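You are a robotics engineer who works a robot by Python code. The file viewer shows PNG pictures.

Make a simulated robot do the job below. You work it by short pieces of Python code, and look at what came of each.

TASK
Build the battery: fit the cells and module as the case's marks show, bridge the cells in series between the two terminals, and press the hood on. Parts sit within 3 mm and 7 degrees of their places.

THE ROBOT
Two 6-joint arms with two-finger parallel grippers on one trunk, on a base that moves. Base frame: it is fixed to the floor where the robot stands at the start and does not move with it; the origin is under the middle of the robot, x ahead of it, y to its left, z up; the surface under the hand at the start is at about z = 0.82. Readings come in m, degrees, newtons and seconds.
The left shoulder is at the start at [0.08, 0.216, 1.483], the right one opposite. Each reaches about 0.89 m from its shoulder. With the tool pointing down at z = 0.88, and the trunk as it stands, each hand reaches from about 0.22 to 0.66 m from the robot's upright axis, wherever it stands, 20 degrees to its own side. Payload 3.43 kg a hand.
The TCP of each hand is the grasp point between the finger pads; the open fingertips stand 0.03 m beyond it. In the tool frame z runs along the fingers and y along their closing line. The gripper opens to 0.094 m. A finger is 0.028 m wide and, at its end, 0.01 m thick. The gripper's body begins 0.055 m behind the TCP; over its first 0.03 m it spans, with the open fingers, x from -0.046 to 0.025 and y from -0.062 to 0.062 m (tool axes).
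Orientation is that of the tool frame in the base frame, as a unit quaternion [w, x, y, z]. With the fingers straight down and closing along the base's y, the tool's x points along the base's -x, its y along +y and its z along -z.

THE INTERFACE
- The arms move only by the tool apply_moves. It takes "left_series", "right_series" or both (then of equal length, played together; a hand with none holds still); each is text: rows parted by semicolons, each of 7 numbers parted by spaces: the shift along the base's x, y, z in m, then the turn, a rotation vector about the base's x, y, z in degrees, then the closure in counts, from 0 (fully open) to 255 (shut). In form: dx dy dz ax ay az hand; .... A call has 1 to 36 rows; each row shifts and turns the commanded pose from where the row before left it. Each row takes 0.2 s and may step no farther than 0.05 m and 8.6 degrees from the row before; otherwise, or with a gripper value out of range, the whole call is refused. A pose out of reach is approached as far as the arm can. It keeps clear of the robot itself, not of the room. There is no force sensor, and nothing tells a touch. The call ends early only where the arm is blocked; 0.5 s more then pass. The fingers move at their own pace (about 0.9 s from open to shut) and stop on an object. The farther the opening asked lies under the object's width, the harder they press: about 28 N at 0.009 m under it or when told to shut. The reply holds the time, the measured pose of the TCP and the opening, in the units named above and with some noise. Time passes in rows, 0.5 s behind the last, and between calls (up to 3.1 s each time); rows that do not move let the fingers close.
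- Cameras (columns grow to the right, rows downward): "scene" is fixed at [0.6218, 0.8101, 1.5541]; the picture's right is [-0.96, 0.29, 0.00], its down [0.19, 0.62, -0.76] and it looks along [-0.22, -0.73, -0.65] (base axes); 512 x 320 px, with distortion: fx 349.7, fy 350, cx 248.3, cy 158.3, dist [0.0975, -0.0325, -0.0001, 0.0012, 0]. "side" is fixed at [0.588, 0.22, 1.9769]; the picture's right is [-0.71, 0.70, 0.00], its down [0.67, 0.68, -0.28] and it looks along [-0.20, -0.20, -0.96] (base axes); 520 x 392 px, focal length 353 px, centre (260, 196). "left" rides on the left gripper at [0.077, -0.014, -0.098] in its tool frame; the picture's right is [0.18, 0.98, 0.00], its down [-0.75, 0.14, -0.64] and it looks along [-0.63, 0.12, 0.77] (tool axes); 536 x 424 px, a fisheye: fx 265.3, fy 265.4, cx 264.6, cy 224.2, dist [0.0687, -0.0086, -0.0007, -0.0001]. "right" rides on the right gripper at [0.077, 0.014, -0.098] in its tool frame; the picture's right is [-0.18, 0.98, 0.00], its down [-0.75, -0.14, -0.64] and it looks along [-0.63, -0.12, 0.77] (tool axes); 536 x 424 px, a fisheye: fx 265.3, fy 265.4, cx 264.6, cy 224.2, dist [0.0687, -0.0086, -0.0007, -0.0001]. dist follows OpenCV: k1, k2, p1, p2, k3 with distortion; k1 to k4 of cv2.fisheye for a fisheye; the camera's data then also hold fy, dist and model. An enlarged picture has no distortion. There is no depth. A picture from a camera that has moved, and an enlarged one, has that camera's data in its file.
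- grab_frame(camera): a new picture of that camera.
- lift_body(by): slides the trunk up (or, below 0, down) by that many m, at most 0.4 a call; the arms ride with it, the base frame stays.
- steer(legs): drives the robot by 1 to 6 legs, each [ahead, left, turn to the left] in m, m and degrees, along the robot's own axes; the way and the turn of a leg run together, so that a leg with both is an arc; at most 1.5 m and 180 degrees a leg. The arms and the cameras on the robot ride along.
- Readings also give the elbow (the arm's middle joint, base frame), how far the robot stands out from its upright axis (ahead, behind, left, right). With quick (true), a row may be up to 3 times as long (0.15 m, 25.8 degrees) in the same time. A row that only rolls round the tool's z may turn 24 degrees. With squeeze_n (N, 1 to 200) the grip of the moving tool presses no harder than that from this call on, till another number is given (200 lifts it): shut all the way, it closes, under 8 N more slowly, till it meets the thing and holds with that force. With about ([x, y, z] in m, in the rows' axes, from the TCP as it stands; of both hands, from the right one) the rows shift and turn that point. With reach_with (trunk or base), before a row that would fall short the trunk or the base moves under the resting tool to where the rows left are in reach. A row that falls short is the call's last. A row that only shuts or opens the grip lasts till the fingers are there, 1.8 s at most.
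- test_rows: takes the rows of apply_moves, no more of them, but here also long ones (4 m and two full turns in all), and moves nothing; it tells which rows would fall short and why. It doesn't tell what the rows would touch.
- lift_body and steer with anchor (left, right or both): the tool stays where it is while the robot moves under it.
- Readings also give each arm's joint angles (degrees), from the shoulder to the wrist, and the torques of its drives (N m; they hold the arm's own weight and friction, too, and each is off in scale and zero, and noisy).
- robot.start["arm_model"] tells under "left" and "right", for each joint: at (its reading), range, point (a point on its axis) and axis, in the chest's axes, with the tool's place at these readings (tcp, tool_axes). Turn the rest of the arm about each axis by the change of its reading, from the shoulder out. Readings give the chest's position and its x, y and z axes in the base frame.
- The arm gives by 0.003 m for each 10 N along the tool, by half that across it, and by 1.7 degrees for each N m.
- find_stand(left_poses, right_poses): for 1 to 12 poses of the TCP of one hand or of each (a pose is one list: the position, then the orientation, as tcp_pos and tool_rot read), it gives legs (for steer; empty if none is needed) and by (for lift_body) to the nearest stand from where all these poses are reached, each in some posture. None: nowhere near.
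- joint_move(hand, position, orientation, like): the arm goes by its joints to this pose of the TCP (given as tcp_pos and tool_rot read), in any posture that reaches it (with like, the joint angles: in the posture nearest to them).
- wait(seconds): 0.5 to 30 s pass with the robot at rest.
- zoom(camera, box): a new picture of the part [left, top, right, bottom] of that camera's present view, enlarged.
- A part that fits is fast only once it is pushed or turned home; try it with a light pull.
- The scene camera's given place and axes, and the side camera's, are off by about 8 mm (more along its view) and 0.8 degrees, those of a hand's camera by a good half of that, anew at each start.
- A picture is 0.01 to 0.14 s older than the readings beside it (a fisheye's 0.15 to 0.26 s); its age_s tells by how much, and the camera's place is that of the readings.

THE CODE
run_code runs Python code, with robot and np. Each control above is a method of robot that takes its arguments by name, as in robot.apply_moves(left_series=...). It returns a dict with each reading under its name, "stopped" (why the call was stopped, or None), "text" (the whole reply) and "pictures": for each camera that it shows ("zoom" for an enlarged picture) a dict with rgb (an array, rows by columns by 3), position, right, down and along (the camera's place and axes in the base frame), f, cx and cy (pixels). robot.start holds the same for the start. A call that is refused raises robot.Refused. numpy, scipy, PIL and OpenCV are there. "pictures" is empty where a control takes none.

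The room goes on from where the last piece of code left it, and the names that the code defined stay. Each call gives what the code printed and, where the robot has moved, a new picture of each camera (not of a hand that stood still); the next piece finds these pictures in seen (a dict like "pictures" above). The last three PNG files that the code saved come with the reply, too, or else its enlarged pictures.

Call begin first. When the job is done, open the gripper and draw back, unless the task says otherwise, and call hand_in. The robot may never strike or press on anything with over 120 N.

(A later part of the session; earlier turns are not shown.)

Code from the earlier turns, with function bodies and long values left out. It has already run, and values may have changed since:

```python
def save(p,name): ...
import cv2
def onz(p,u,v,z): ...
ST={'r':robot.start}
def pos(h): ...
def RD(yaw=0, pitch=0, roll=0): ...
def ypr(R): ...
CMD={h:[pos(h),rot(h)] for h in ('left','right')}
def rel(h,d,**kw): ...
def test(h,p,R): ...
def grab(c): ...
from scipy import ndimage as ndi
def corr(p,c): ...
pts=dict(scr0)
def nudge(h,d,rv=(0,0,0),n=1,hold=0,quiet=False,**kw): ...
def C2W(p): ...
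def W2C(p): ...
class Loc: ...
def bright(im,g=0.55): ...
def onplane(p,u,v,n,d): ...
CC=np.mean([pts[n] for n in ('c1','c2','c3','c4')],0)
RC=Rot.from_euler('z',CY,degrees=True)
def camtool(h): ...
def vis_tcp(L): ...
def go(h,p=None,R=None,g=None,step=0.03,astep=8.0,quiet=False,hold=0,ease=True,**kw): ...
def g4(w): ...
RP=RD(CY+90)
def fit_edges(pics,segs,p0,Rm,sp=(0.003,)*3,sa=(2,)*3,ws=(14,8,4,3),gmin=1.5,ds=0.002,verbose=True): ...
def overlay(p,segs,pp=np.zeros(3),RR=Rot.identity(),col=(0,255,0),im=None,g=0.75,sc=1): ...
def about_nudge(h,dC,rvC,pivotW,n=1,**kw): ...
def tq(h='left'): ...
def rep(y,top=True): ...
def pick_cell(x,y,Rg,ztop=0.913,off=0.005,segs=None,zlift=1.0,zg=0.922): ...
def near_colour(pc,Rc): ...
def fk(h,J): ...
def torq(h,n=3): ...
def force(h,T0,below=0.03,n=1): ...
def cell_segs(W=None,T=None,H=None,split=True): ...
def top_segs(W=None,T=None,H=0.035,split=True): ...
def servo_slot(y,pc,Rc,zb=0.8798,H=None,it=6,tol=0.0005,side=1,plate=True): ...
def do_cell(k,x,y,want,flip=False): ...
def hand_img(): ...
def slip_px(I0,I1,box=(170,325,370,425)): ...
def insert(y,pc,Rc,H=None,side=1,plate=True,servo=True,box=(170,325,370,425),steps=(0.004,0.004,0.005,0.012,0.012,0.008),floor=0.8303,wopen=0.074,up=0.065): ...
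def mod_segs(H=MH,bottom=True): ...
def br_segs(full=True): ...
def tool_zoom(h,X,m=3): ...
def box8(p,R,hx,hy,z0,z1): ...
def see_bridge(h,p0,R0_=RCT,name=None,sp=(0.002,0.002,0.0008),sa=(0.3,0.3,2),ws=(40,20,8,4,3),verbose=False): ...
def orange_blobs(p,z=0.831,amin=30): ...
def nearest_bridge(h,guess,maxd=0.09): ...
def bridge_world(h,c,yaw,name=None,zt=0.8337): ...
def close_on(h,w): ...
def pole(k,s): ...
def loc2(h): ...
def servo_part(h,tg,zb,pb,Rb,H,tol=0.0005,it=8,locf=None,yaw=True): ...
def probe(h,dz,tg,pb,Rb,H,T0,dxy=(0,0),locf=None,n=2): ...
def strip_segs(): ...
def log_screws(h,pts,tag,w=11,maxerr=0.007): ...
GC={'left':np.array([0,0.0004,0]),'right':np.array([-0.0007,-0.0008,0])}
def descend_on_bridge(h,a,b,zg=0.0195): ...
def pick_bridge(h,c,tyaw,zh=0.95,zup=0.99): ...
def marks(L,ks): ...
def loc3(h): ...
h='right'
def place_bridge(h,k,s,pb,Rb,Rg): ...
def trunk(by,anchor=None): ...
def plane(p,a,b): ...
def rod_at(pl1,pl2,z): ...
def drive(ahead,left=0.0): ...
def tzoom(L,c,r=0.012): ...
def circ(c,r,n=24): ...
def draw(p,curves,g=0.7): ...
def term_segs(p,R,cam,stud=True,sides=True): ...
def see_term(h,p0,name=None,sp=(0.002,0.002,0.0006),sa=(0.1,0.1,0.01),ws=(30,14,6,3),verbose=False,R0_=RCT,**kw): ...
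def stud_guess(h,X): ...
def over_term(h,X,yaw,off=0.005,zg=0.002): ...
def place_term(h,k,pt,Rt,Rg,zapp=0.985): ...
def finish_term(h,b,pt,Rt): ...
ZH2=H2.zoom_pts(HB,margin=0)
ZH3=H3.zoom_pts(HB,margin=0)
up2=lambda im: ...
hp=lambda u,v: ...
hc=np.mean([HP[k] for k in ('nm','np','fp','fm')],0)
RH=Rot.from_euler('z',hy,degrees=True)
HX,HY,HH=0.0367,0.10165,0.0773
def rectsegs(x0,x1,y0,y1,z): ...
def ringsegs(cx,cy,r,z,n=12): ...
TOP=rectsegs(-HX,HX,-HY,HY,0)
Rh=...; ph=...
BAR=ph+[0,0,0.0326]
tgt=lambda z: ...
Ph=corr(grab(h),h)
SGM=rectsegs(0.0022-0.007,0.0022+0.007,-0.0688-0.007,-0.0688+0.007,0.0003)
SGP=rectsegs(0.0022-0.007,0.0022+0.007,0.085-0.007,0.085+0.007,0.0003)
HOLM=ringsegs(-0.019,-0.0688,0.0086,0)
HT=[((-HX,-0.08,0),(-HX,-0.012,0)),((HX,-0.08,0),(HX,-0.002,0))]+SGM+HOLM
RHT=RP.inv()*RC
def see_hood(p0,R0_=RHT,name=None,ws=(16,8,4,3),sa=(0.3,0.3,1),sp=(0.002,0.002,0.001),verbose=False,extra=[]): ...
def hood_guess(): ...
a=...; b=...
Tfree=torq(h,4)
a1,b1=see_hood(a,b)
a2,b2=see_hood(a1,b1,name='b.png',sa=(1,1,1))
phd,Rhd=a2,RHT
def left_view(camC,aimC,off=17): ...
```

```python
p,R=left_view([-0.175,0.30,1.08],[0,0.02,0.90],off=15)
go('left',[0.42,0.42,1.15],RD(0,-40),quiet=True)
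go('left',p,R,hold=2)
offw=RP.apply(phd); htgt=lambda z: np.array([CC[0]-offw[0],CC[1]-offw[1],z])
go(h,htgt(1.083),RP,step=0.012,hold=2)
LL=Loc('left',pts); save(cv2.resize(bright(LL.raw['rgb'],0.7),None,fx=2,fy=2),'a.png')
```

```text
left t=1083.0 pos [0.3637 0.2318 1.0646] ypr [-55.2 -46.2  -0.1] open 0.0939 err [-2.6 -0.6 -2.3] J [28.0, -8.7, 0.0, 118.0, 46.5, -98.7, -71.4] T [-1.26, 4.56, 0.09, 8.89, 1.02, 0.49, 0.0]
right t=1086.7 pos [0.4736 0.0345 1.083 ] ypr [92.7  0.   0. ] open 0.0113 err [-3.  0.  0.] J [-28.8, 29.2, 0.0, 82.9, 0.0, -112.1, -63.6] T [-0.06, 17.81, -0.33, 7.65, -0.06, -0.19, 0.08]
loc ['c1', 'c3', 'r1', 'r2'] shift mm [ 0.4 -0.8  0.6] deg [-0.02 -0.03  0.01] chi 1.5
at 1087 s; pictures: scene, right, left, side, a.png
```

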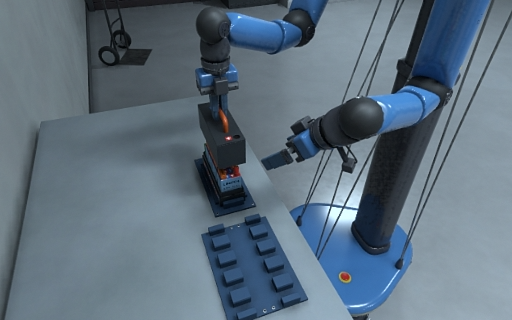

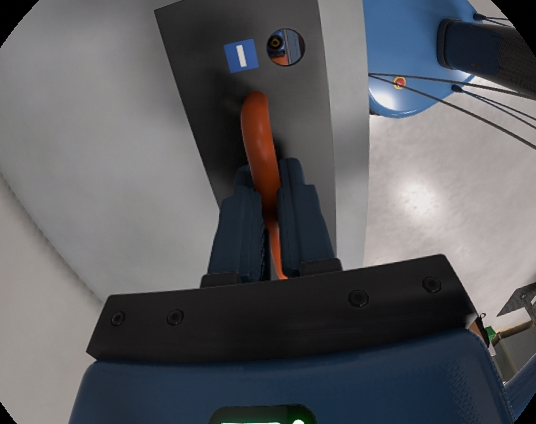

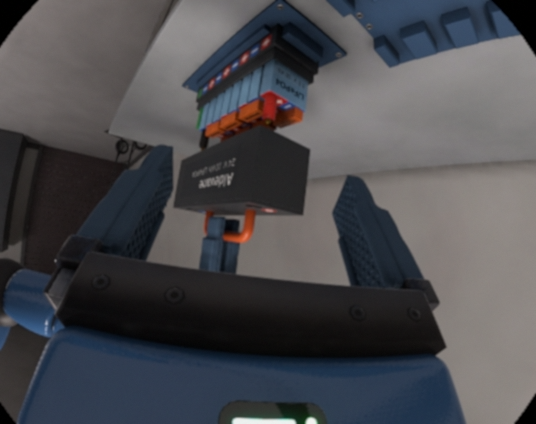

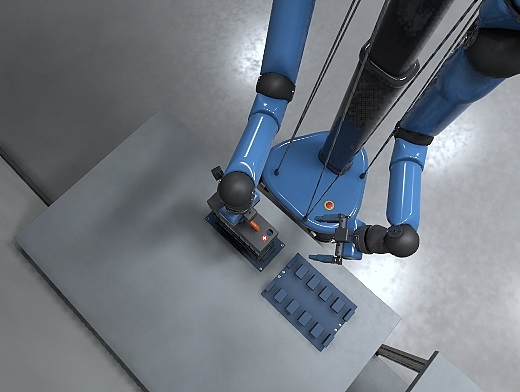

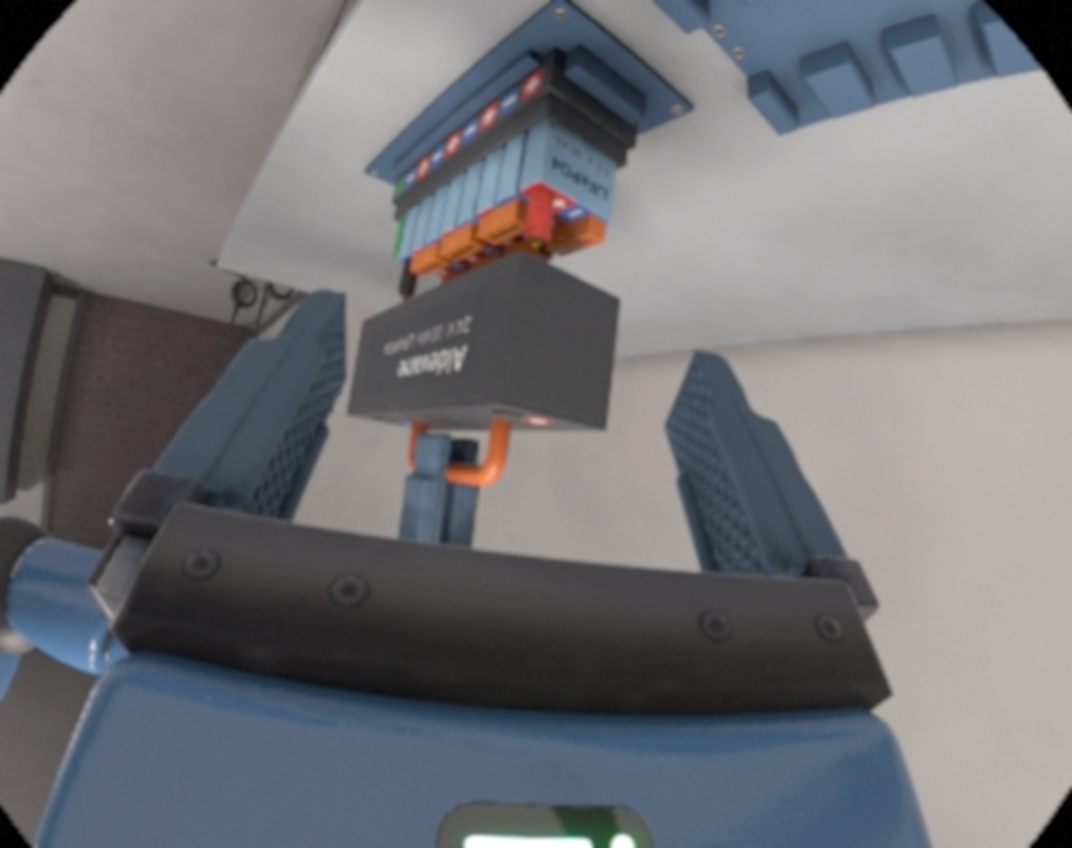

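```python
p,R=left_view([-0.175,0.30,1.08],[0,0.02,0.90],off=21)
go('left',p,R,hold=2,quiet=True)
LL=Loc('left',pts)
HL=[((-HX,-HY,-HH),(-HX,HY,-HH)),((-HX,HY,-HH),(HX,HY,-HH)),((-HX,-HY,-HH),(-HX,-HY,0)),((HX,HY,-HH),(HX,HY,0)),((HX,0.035,0),(HX,HY,0)),((-HX,-HY,0),(0.0,-HY,0)),((-HX,-HY,0),(-HX,HY,0)),((-HX,HY,0),(HX,HY,0))]
def hood_state(name=None,verbose=False,segs=None):
    segs=segs or HL
    L=Loc(h,{},verbose=False); p,R=vis_tcp(L); p=0.5*(p+pos(h))
    a,b=see_hood(phd,Rhd,ws=(8,4,3),sa=(1,1,1))
    p0=p+R.apply(a); R0_=R*Rhd
    Z=LL.zoom_pts([p0+R0_.apply(q) for s in segs for q in s],margin=4)
    pw,Rw=fit_edges(Z,segs,p0,R0_,sp=(0.0008,)*3,sa=(0.3,0.3,0.3),ws=(10,5,3),gmin=0.8,ds=0.003,verbose=verbose)
    if name: save(overlay(Z,segs,pw,Rw,g=0.55,sc=2),name)
    bot=W2C(pw+Rw.apply([0,0,-HH])); rv=(RC.inv()*Rw).as_rotvec(degrees=True)
    print(' hood bottom',np.round(bot*1000,1),'tilt',np.round(rv,2),'| from readings',np.round(W2C(p0+R0_.apply([0,0,-HH]))*1000,1),np.round((RC.inv()*R0_).as_rotvec(degrees=True),2),'| in hand',np.round((a-phd)*1000,1),np.round((Rhd.inv()*b).as_rotvec(degrees=True),1))
    return bot,rv
bot,rv=hood_state('a.png',True)
def hole_view(name):
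    Z=tool_zoom(h,[phd+Rhd.apply([-0.019+x,-0.0688+y,0]) for x in (-0.012,0.012) for y in (-0.012,0.012)],m=0); save(bright(Z['rgb'],0.55),name); return Z
Zh=hole_view('b.png')
```

```text
loc ['c2', 'c3', 'r1', 'r2'] shift mm [ 0.9 -1.5 -0.1] deg [-0.03 -0.01 -0.02] chi 2.6
  seg res px [-0.0, -0.3, -0.0, 0.2, -0.1, -0.2, 0.1, 0.0]
 hood bottom [ -3.5   0.5 966.3] tilt [-0.16 -0.15 -0.2 ] | from readings [ -3.2   0.4 968.1] [-0.09  0.17 -0.28] | in hand [ 0.  0. -0.] [ 0.  -0.1  0.1]
at 1088 s; pictures: scene, left, side, a.png, b.png
```

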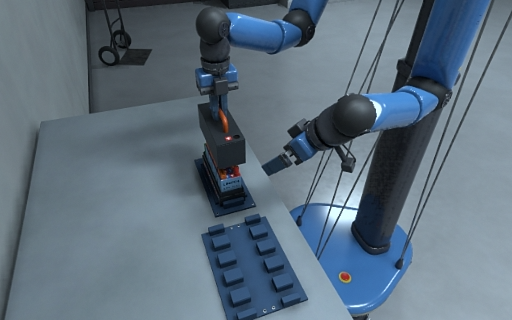

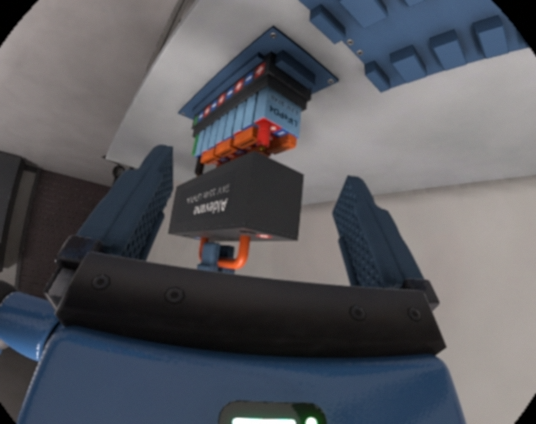

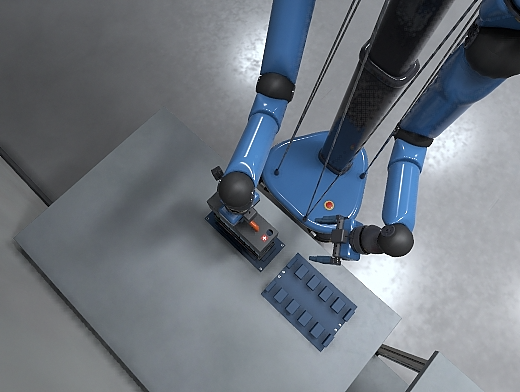

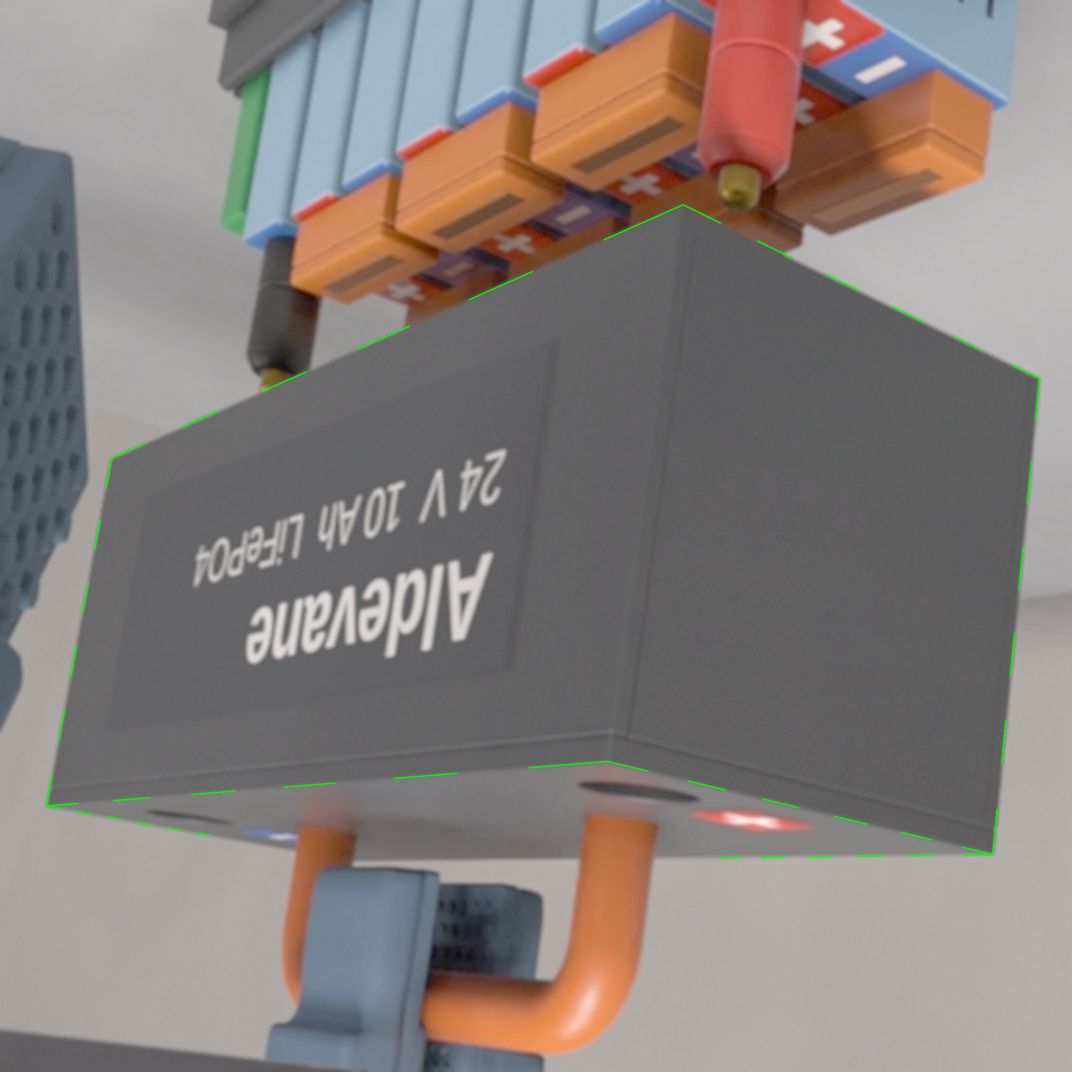

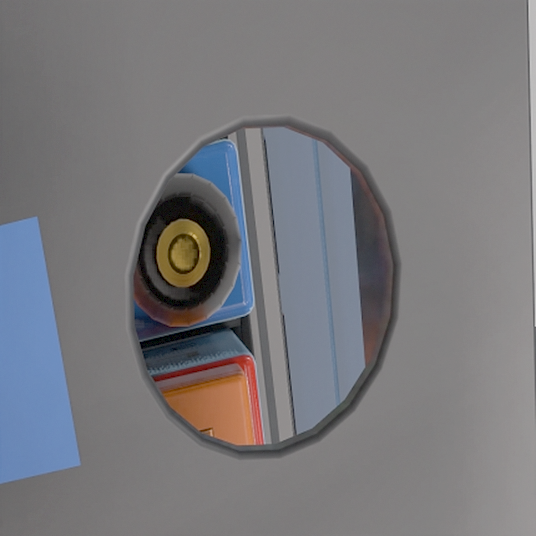

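```python
def hood_move(bot,rv,z,k=0.8,n=None):
    e=np.array([-0.0001,0,z])-bot; e[:2]*=k
    r=np.where(np.abs(rv)>0.12,-rv*k,0)
    about_nudge(h,e,r,C2W(bot),n=n or max(1,int(np.ceil(np.linalg.norm(e)/0.004))),quiet=True,hold=1)
hood_move(bot,rv,0.962); bot,rv=hood_state()
T0=torq(h,4)
for z in (0.948,0.934,0.922,0.91,0.897,0.886,0.881):
    assert np.abs(bot[:2]).max()<0.0025
    hood_move(bot,rv,z); bot,rv=hood_state('a.png'); F=force(h,T0,below=0.11,n=3); print('   F',np.round(F,1),tq(h))
    assert F[2]>-3.5 and np.abs(F[:2]).max()<3
Zh=hole_view('b.png')
```

```text
hood bottom [ -1.3  -0.  963.7] tilt [-0.16 -0.16 -0.2 ] | from readings [  0.2  -0.5 964.2] [-0.07  0.12 -0.15] | in hand [-0. -0.  0.] [-0.  -0.2 -0. ]
 hood bottom [  0.6  -0.7 947.2] tilt [-0.19 -0.09  0.32] | from readings [  0.9  -0.5 948.1] [-0.11  0.21  0.27] | in hand [-0.  -0.1  0. ] [-0.1  0.2 -0.1]
   F [0.1 0.1 0.1] [-0.43, 17.81, 7.5, -0.06]
 hood bottom [  0.    1.6 933.8] tilt [ 0.45  0.21 -0.24] | from readings [  1.5   0.8 933.9] [ 0.33  0.36 -0.04] | in hand [ 0.   0.1 -0. ] [ 0.  -0.2  0.1]
   F [-0.   0.2  0.2] [-0.06, 17.73, 7.6, -0.11]
 hood bottom [ -0.1  -0.1 921.2] tilt [ 0.02 -0.35 -0.07] | from readings [  0.5  -0.4 922.4] [ 0.09 -0.1   0.01] | in hand [ 0. -0.  0.] [-0.  -0.2 -0. ]
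   F [0.  0.1 0.2] [-0.06, 17.5, 7.83, -0.16]
 hood bottom [ -0.2  -1.  911.2] tilt [-0.32  0.35 -0.06] | from readings [  0.8  -0.5 911.6] [-0.12  0.5  -0.03] | in hand [-0.1 -0.2  0.1] [-0.2  0.2 -0.2]
   F [-0.   0.2  0. ] [-0.27, 17.58, 7.7, -0.16]
 hood bottom [  0.1   0.7 898.3] tilt [ 0.26  0.01 -0.06] | from readings [  0.6   0.7 898.9] [0.25 0.36 0.02] | in hand [-0.1 -0.2  0.1] [-0.3  0.2 -0.1]
   F [ 0.1  0.1 -0.2] [0.18, 17.44, 7.62, -0.13]
 hood bottom [ -0.9   0.9 886.6] tilt [ 0.25  0.03 -0.01] | from readings [ -0.   -0.3 886.4] [0.25 0.03 0.06] | in hand [-0.1 -0.2  0. ] [-0.2  0.5 -0.1]
   F [-0.1 -0.   0.2] [0.01, 17.66, 7.52, -0.12]
 hood bottom [ -0.4  -0.1 880.9] tilt [ 0.01 -0.3   0.02] | from readings [  0.6  -1.1 880.9] [-0.35  0.18  0.02] | in hand [-0.  -0.1  0.1] [-0.2 -0.  -0.1]
   F [-0.   0.1  0.1] [-0.17, 17.73, 7.66, -0.12]
at 1105 s; pictures: scene, right, side, a.png, b.png
```

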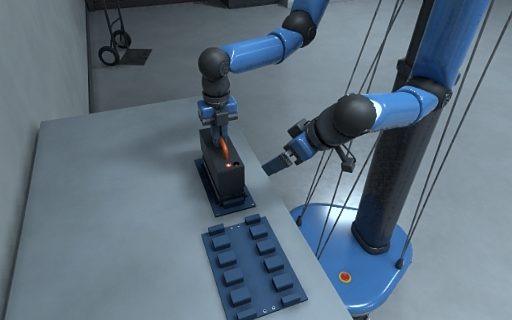

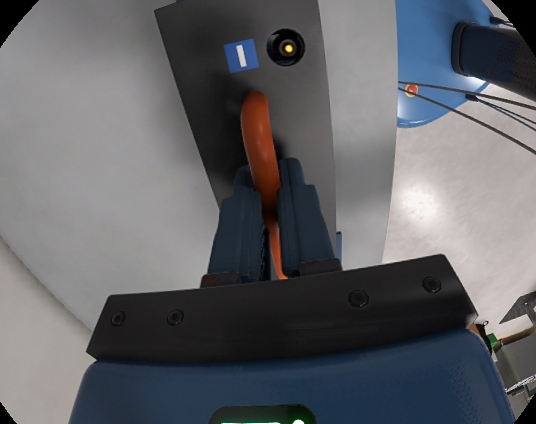

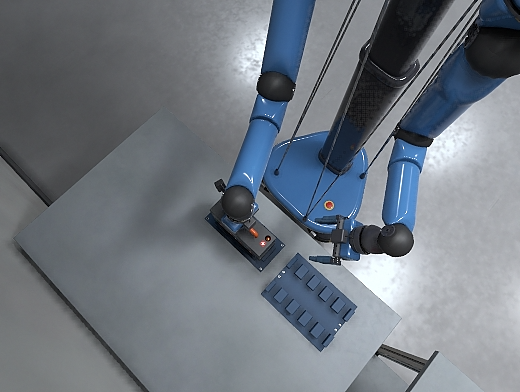

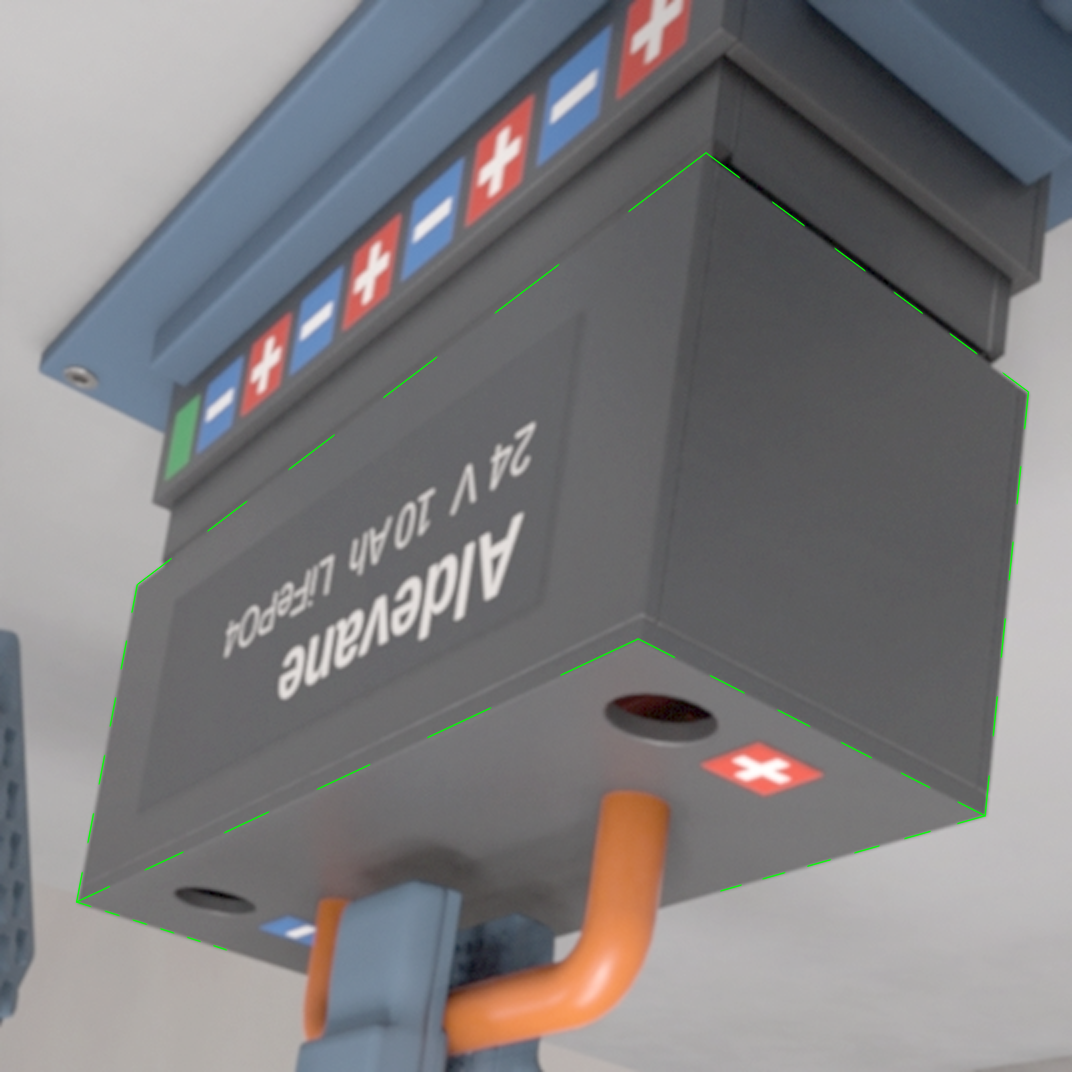

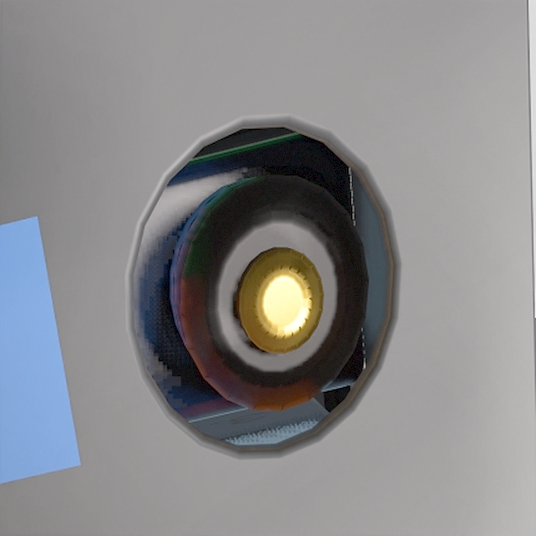

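```python
HL2=HL[2:]+SGP
side=np.zeros(3)
for i in range(16):
    nudge(h,RC.apply(side)+[0,0,-0.002],quiet=True)
    bot,rv=hood_state('a.png',segs=HL2); F=force(h,T0,below=0.11,n=3); print('   cmd %.1f'%(CMD[h][0][2]*1000),'F',np.round(F,1))
    side=np.clip(-0.0003*F*(np.abs(F)>1.5)*[1,1,0],-0.001,0.001)
    if bot[2]>0.877: side[:2]=np.where(np.abs(bot[:2])>0.0007,-0.5*bot[:2],0)
    if F[2]<-9: break
Zh=hole_view('b.png')
```

```text
hood bottom [ -0.3  -0.7 878.3] tilt [-0.44 -0.11  0.02] | from readings [  2.3  -1.1 879.5] [-0.25  0.21  0.01] | in hand [-0.1 -0.1  0.2] [-0.2 -0.2 -0.1]
   cmd 992.9 F [ 0.  -0.  -0.4]
 hood bottom [  1.8   0.2 876.7] tilt [-0.12 -0.24  0.03] | from readings [  2.2  -0.2 878. ] [ 0.04  0.18 -0.06] | in hand [-0.1 -0.2  0.1] [-0.2  0.3 -0.1]
   cmd 990.9 F [-0.8  0.2 -4.1]
 hood bottom [  1.3   0.8 876.5] tilt [-0.02 -0.13 -0.08] | from readings [  2.1  -0.  877.9] [ 0.    0.31 -0.08] | in hand [-0.  -0.1  0. ] [-0.1  0.1 -0.1]
   cmd 988.9 F [-0.1  0.6 -6.3]
 hood bottom [  1.6   0.8 876.1] tilt [-0.03  0.14 -0.08] | from readings [  2.2   0.  877.8] [-0.01  0.2  -0.07] | in hand [-0.1  0.   0.1] [-0.1  0.2 -0. ]
   cmd 986.9 F [ -0.6   0.5 -10.3]
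at 1111 s; pictures: scene, right, side, a.png, b.png
```

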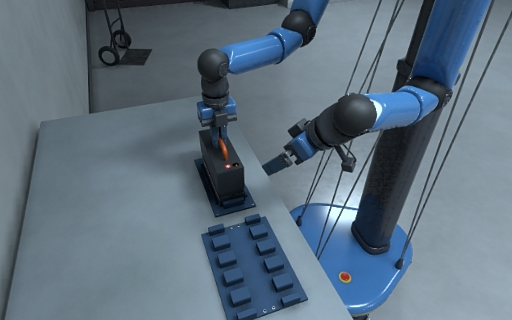

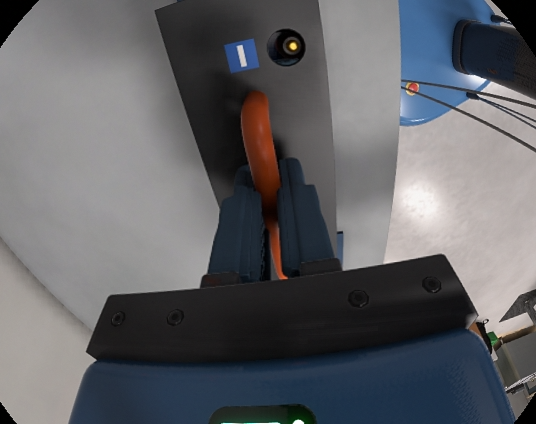

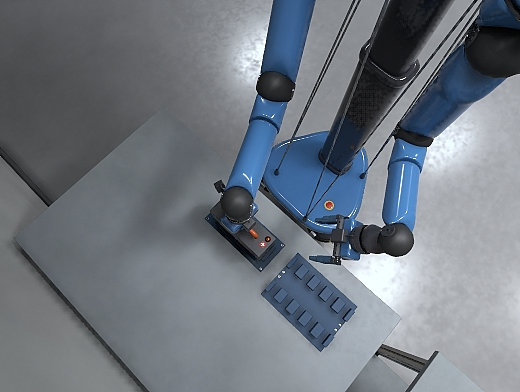

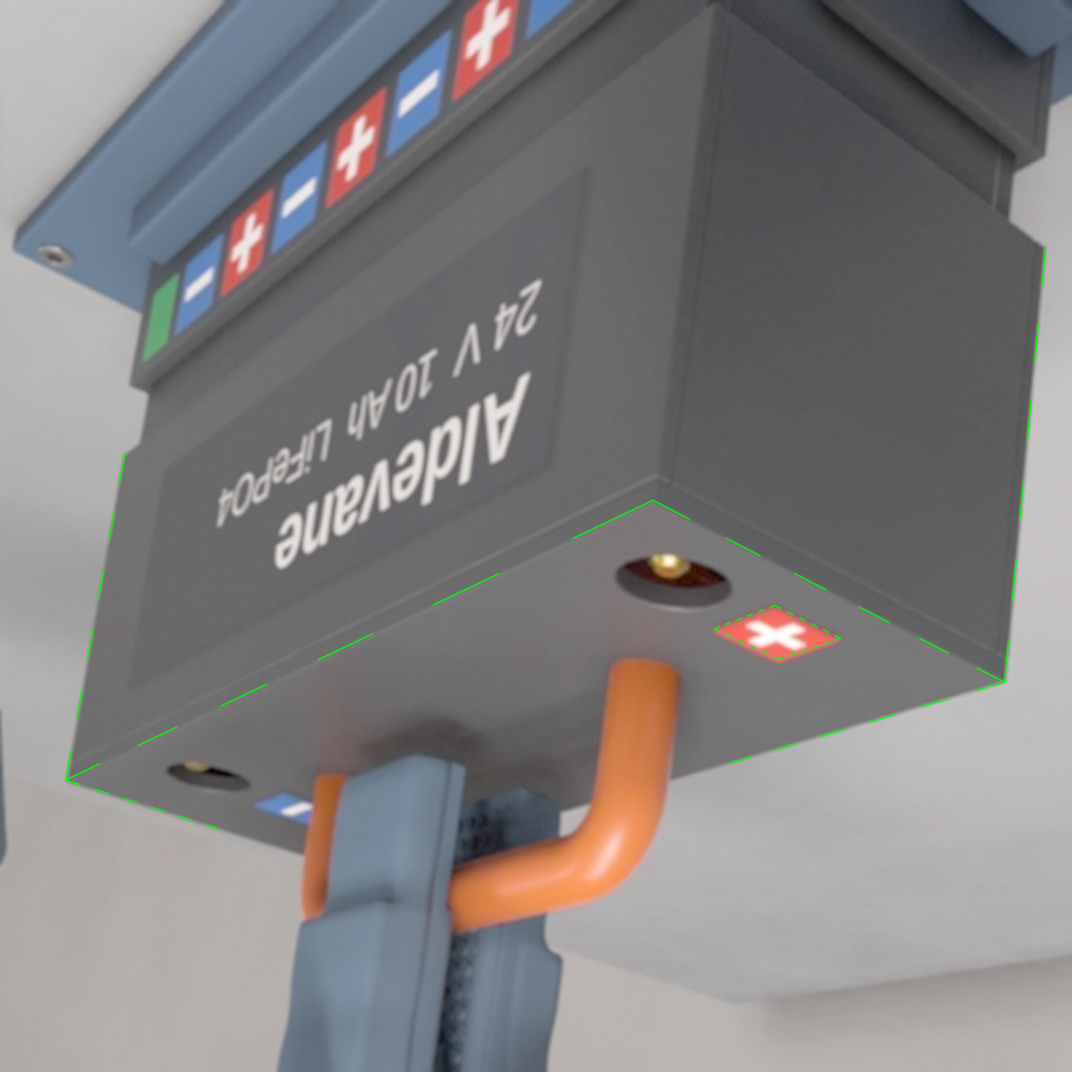

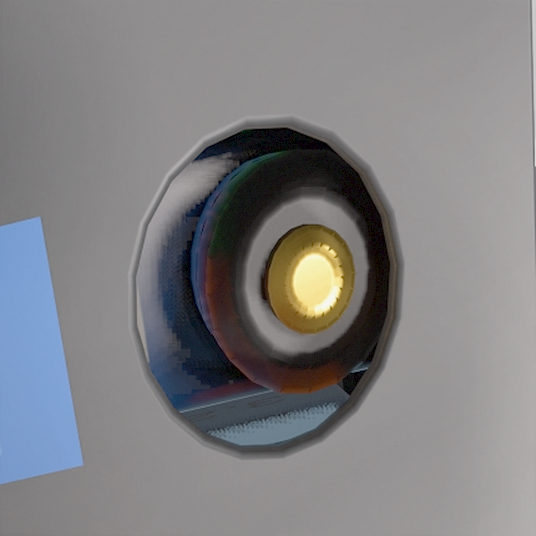

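```python
def stud_gauge(zbot,name='b.png'):
    Z=hole_view(name); im=cv2.GaussianBlur(Z['rgb'],(0,0),2).astype(float)
    m=(im[...,0]>1.5*im[...,2])&(im[...,1]>0.62*im[...,0])&(im[...,0]>35)|(im.min(2)>200)
    lab,n=ndi.label(ndi.binary_fill_holes(m)); k=np.argmax(ndi.sum(m,lab,range(1,n+1)))+1; v,u=ndi.center_of_mass(ndi.binary_fill_holes(lab==k))
    a,b=see_hood(phd,Rhd,ws=(8,4,3),sa=(0.1,0.1,0.3),sp=(0.002,0.002,0.0003))
    zl=0.9495-(zbot+HH); nrm=b.apply([0,0,1]); q=b.inv().apply(onplane(Z,u,v,nrm,nrm@a+zl)-a)
    off=np.array([-0.0203,-0.0694])-q[:2]; print('   stud gauge: hood top offset',np.round(off*1000,1)); return off
stud_gauge(0.8765)
nudge(h,[0,0,0.004],quiet=True); nudge(h,[0,0,0.003],quiet=True)
bot,rv=hood_state(segs=HL2); g_=stud_gauge(bot[2]); print(force(h,T0,below=0.11,n=3))
```

```text
stud gauge: hood top offset [ 1.9 -0.5]
 hood bottom [ -0.6   1.  877.8] tilt [ 1.18  1.41 -0.2 ] | from readings [  1.9  -0.7 879.8] [-0.42  0.12  0.03] | in hand [-0.1  0.1  0.2] [-0.1  0.1 -0.1]
   stud gauge: hood top offset [ 0.5 -0.2]
[0.0762 0.1105 0.1532]
at 1113 s; pictures: scene, side, b.png
```

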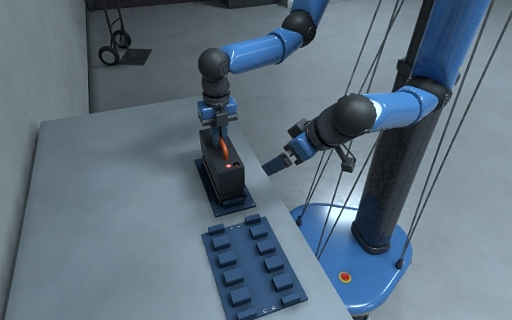

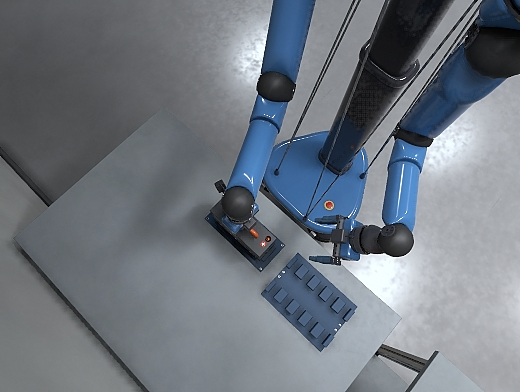

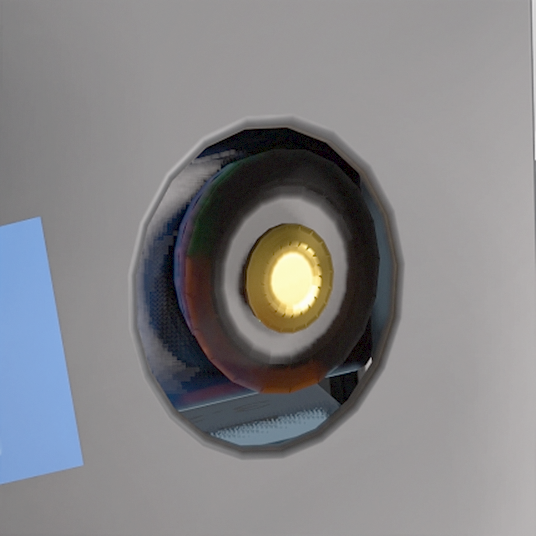

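```python
HL2=[HL[2],HL[3],((HX,0.02,0),(HX,HY,0)),HL[5]]+SGP
side=np.array([-0.0015,0,0])
for i in range(22):
    nudge(h,RC.apply(side)+[0,0,-0.001 if bot[2]>0.8735 else -0.002],quiet=True)
    bot,rv=hood_state('a.png',segs=HL2); g_=stud_gauge(bot[2]); F=force(h,T0,below=0.11,n=3); print('   cmd %.1f'%(CMD[h][0][2]*1000),'F',np.round(F,1))
    side=np.clip(-0.0003*F*(np.abs(F)>1.5)*[1,1,0],-0.001,0.001)
    if bot[2]>0.875 and abs(g_[0])>0.0005: side[0]=-0.6*g_[0]
    if F[2]<-9: break
```

```text
hood bottom [ -1.4   0.  877.3] tilt [-0.29  0.49  0.03] | from readings [ -0.1  -0.  878.5] [-0.38  0.27  0.05] | in hand [-0.1  0.1  0.1] [-0.1  0.5 -0.1]
   stud gauge: hood top offset [-0.1 -0.6]
   cmd 992.9 F [0.1 0.1 0.6]
 hood bottom [ -1.5   0.5 876.7] tilt [-0.3   0.43  0.04] | from readings [ -1.    0.3 877.3] [-0.29  0.19  0.08] | in hand [-0.1  0.1  0.1] [-0.1  0.3 -0. ]
   stud gauge: hood top offset [-0.5 -0.1]
   cmd 991.9 F [ 0.1 -0.2 -0.4]
 hood bottom [ -1.3  -0.5 875.6] tilt [-0.29  0.39 -0.03] | from readings [ -0.   -0.4 875.6] [-0.38 -0.03  0.03] | in hand [-0.1  0.   0.2] [-0.1  0.4 -0.1]
   stud gauge: hood top offset [-0.4 -0.7]
   cmd 990.9 F [-0.7  0.2  0.1]
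 hood bottom [ -1.5  -0.1 874.6] tilt [-0.36  0.32  0.03] | from readings [ -0.1   0.6 874.3] [-0.37  0.16  0.01] | in hand [-0.1  0.   0.2] [-0.1  0.3 -0.1]
   stud gauge: hood top offset [-0.7 -0.4]
   cmd 989.9 F [-0.2 -0.   0.3]
 hood bottom [ -1.4  -0.4 872.9] tilt [-0.29  0.22  0.02] | from readings [ -0.2  -0.2 873. ] [-0.32  0.11  0.01] | in hand [-0.1 -0.1  0.1] [-0.1  0.4 -0.1]
   stud gauge: hood top offset [-0.8 -0.7]
   cmd 988.9 F [ 0.  -0.1  0.2]
 hood bottom [ -1.2  -0.  871.8] tilt [-0.35  0.24 -0.02] | from readings [  0.4  -0.1 872.4] [-0.39 -0.01  0.02] | in hand [-0.1 -0.1  0.1] [-0.1  0.3 -0.1]
   stud gauge: hood top offset [-0.6 -0.3]
   cmd 986.9 F [-0.4  0.  -0.3]
 hood bottom [ -0.9  -0.4 869.2] tilt [-0.45  0.24 -0.12] | from readings [  0.3  -0.8 869.6] [-0.44  0.14 -0.02] | in hand [-0.1 -0.   0.1] [-0.1  0.2 -0.1]
   stud gauge: hood top offset [-0.6 -0.2]
   cmd 984.9 F [ 0.1  0.2 -0. ]
 hood bottom [ -1.    0.6 867. ] tilt [-0.3   0.34  0.09] | from readings [ -0.5   0.8 866.9] [-0.33  0.18  0.06] | in hand [-0.   0.1  0.2] [-0.2 -0.1 -0. ]
   stud gauge: hood top offset [-0.  -0.1]
   cmd 982.9 F [-0.1  0.1  0.4]
 hood bottom [ -1.6   0.1 864.3] tilt [-0.32  0.25  0.08] | from readings [  0.5   0.2 865.9] [-0.41 -0.    0.07] | in hand [-0.  -0.   0.1] [-0.2  0.3 -0.1]
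   stud gauge: hood top offset [-0.8 -0.3]
   cmd 980.9 F [-0.2  0.1  0.3]
 hood bottom [ -1.    0.5 863.7] tilt [-0.34  0.35  0.01] | from readings [ -0.6   0.6 863.5] [-0.37  0.29  0.02] | in hand [-0.   0.   0.2] [-0.3  0.  -0.1]
   stud gauge: hood top offset [-0.2 -0. ]
   cmd 978.9 F [0.1 0.  0.1]
 hood bottom [ -0.9   1.  861.3] tilt [-0.04  0.11  0.08] | from readings [ -1.   -0.7 862.4] [-0.06  0.05  0.01] | in hand [-0.1 -0.1 -0.2] [-0.2  0.8 -0.1]
   stud gauge: hood top offset [-0.5 -0.5]
   cmd 976.9 F [ 0.6 -0.2  0.4]
 hood bottom [ -0.8   0.8 861. ] tilt [0.01 0.08 0.02] | from readings [ -0.9  -0.7 862.4] [-0.07  0.06  0.01] | in hand [-0.1 -0.1 -0.2] [-0.2  0.7 -0.1]
   stud gauge: hood top offset [-0.5 -0.5]
   cmd 974.9 F [ 1.   0.5 -4.2]
 hood bottom [ -0.6   1.  861. ] tilt [0.01 0.09 0.05] | from readings [ -1.   -0.7 862.4] [-0.07  0.05  0.01] | in hand [-0.1 -0.1 -0.2] [-0.2  0.8 -0.1]
   stud gauge: hood top offset [-0.5 -0.5]
   cmd 972.9 F [ 0.1  1.5 -8.2]
 hood bottom [ -0.5   1.2 860.9] tilt [-0.    0.06  0.06] | from readings [ -0.9  -0.7 862.5] [-0.07  0.03  0.01] | in hand [-0.1 -0.1 -0.3] [-0.2  0.7 -0.1]
   stud gauge: hood top offset [-0.5 -0.5]
   cmd 970.9 F [  0.3   2.  -11.1]
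at 1135 s; pictures: scene, right, side, a.png, b.png
```

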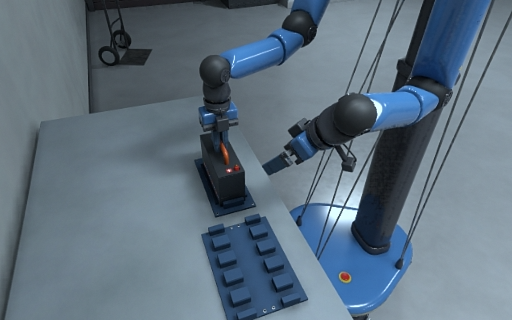

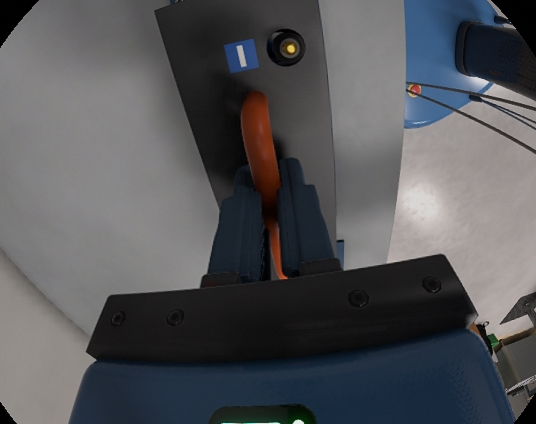

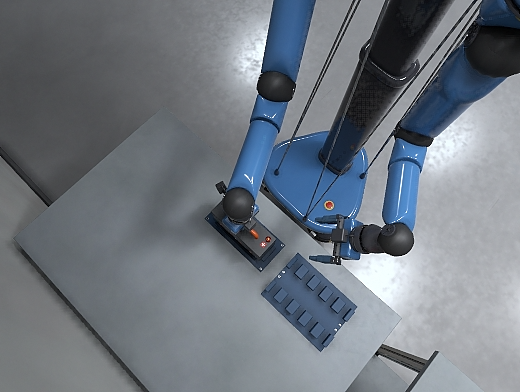

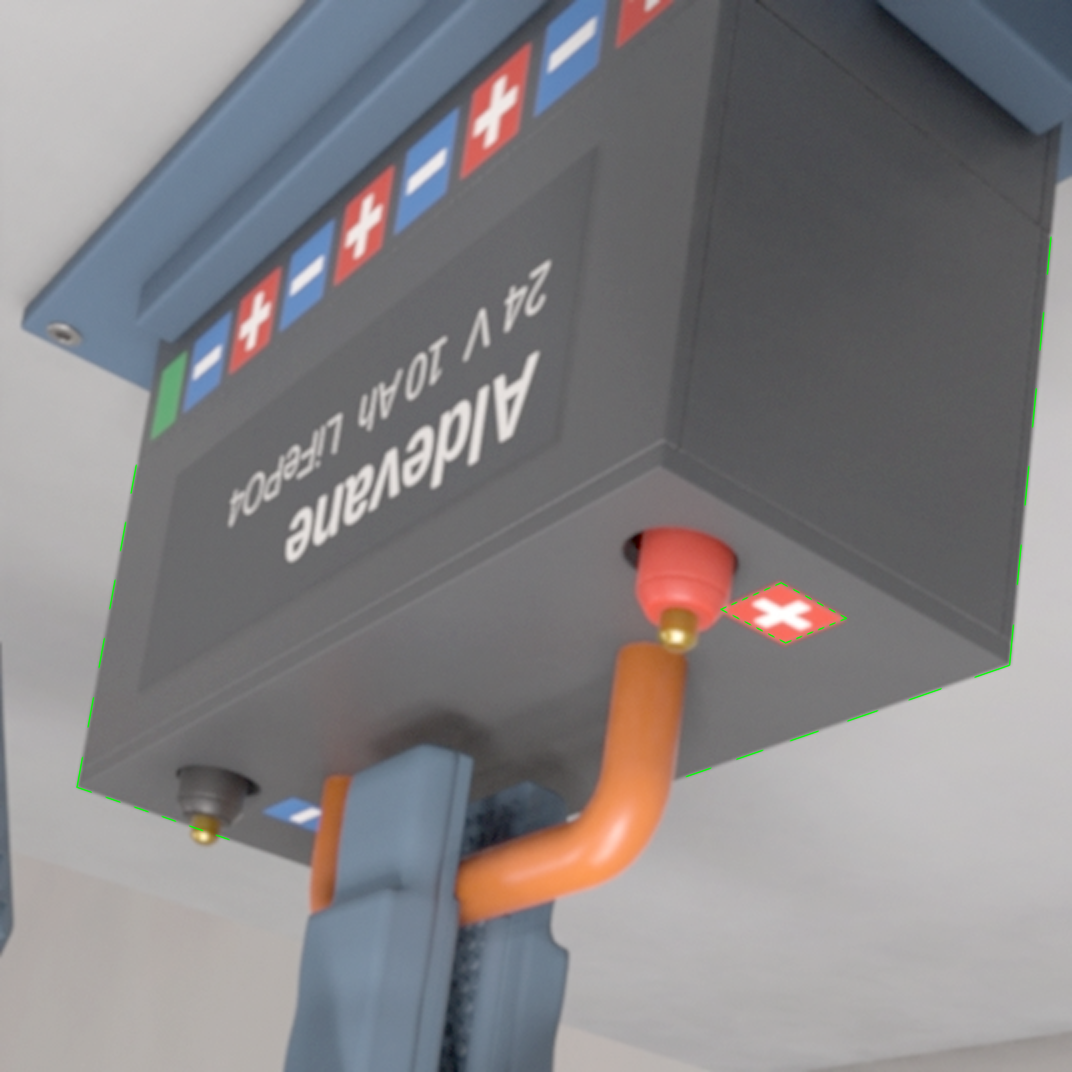

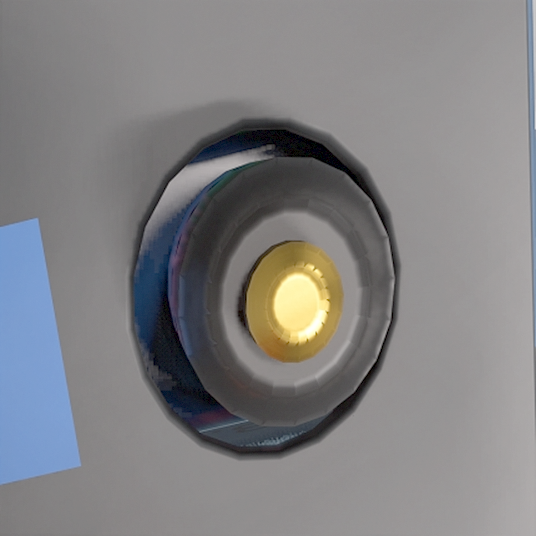

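```python
def seam(name):
    ims=[]
    for x,y in [(-HX,-HY),(-HX,HY),(HX,HY)]:
        Z=LL.zoom_pts([C2W([x+a,y+b,0.860+c]) for a in (-0.008,0.008) for b in (-0.008,0.008) for c in (-0.008,0.008)],margin=2)
        ims.append(cv2.resize(bright(Z['rgb'],0.5),(360,360),interpolation=cv2.INTER_AREA))
    return np.hstack(ims)
s1=seam('')
def hstep(dz,side=(0,0)):
    nudge(h,RC.apply([side[0],side[1],dz]),quiet=True,hold=1)
    bot,rv=hood_state(segs=HL2); F=force(h,T0,below=0.11,n=3); print('   cmd %.1f'%(CMD[h][0][2]*1000),'F',np.round(F,1)); return bot,F
for i in range(5):
    bot,F=hstep(-0.0025,np.clip(-0.0002*F[:2]*(np.abs(F[:2])>2),-0.001,0.001))
    if F[2]<-27: break
s2=seam('')
bot,F=hstep(0.006); bot,F=hstep(-F[2]*0.0004)
for i in range(6):
    bot,F=hstep(0.0015)
    if F[2]>6 or bot[2]>0.8635: break
s3=seam(''); save(np.vstack([s1,s2,s3]),'a.png')
```

```text
hood bottom [ -0.1   1.4 860.7] tilt [0.   0.05 0.08] | from readings [ -0.8  -0.7 862.5] [-0.08 -0.03 -0.  ] | in hand [-0.1 -0.1 -0.3] [-0.2  0.8 -0.1]
   cmd 968.4 F [  1.2   2.7 -17. ]
 hood bottom [  0.6   1.2 860.1] tilt [-0.03  0.04  0.06] | from readings [ -1.1  -0.4 862.3] [-0.2  -0.12  0.04] | in hand [-0.1  0.  -0.5] [-0.1  1.  -0.1]
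   cmd 965.9 F [  1.5   3.3 -21.2]
 hood bottom [  1.2   1.1 859.8] tilt [-0.08 -0.07 -0.01] | from readings [ -0.1   0.1 862.8] [-0.16 -0.34 -0.08] | in hand [-0.1  0.1 -0.7] [-0.1  1.4 -0.1]
   cmd 963.4 F [  1.4   1.3 -24.5]
 hood bottom [  1.2   1.1 859.5] tilt [0.05 0.04 0.12] | from readings [ -0.1   0.3 864. ] [-0.12 -0.47  0.04] | in hand [-0.1  0.3 -1.2] [-0.  2.  0.]
   cmd 960.9 F [  1.9   1.5 -29.3]
 hood bottom [  1.2   1.  859.8] tilt [0.06 0.01 0.14] | from readings [ -0.4   0.3 864.4] [-0.1  -0.38  0.06] | in hand [-0.   0.4 -1.5] [0.  2.6 0. ]
   cmd 966.9 F [  2.3  -0.3 -18.3]
 hood bottom [ -0.1   0.7 860.7] tilt [0.08 0.01 0.09] | from readings [ -0.1  -0.  863.2] [-0.06 -0.14  0.07] | in hand [-0.   0.2 -1.1] [-0.1  1.9 -0. ]
   cmd 974.3 F [ 0.6 -2.1 -5.1]
 hood bottom [ -0.4   0.4 860.8] tilt [0.03 0.03 0.05] | from readings [ -0.1   0.  862.7] [-0.06 -0.05  0.09] | in hand [-0.1  0.  -0.6] [-0.2  1.2 -0.1]
   cmd 975.8 F [ 1.2 -3.4 -1.8]
 hood bottom [ -1.2   0.8 861.3] tilt [0.14 0.11 0.17] | from readings [ -0.8   0.6 862.9] [0.01 0.06 0.13] | in hand [-0.1 -0.  -0.3] [-0.2  0.8 -0.1]
   cmd 977.3 F [-0.3 -3.   0.2]
 hood bottom [ -1.5   0.7 861.6] tilt [0.13 0.18 0.13] | from readings [ -1.    0.6 862.9] [0.01 0.14 0.13] | in hand [-0.1 -0.1 -0.3] [-0.2  0.7 -0.1]
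   cmd 978.8 F [-0.7 -3.3  3.4]
 hood bottom [ -1.3   0.1 861.5] tilt [0.04 0.15 0.  ] | from readings [ -0.9  -0.4 863. ] [-0.14  0.2   0.05] | in hand [-0.1 -0.2 -0.2] [-0.2  0.6 -0.2]
   cmd 980.3 F [-0.7 -2.3  5.6]
 hood bottom [ -1.7   0.4 861.7] tilt [0.08 0.2  0.09] | from readings [ -1.3   0.1 862.5] [-0.07  0.27  0.14] | in hand [-0.1 -0.2 -0.1] [-0.2  0.5 -0.2]
   cmd 981.8 F [-0.8 -2.7  9.1]
at 1151 s; pictures: scene, side, a.png
```

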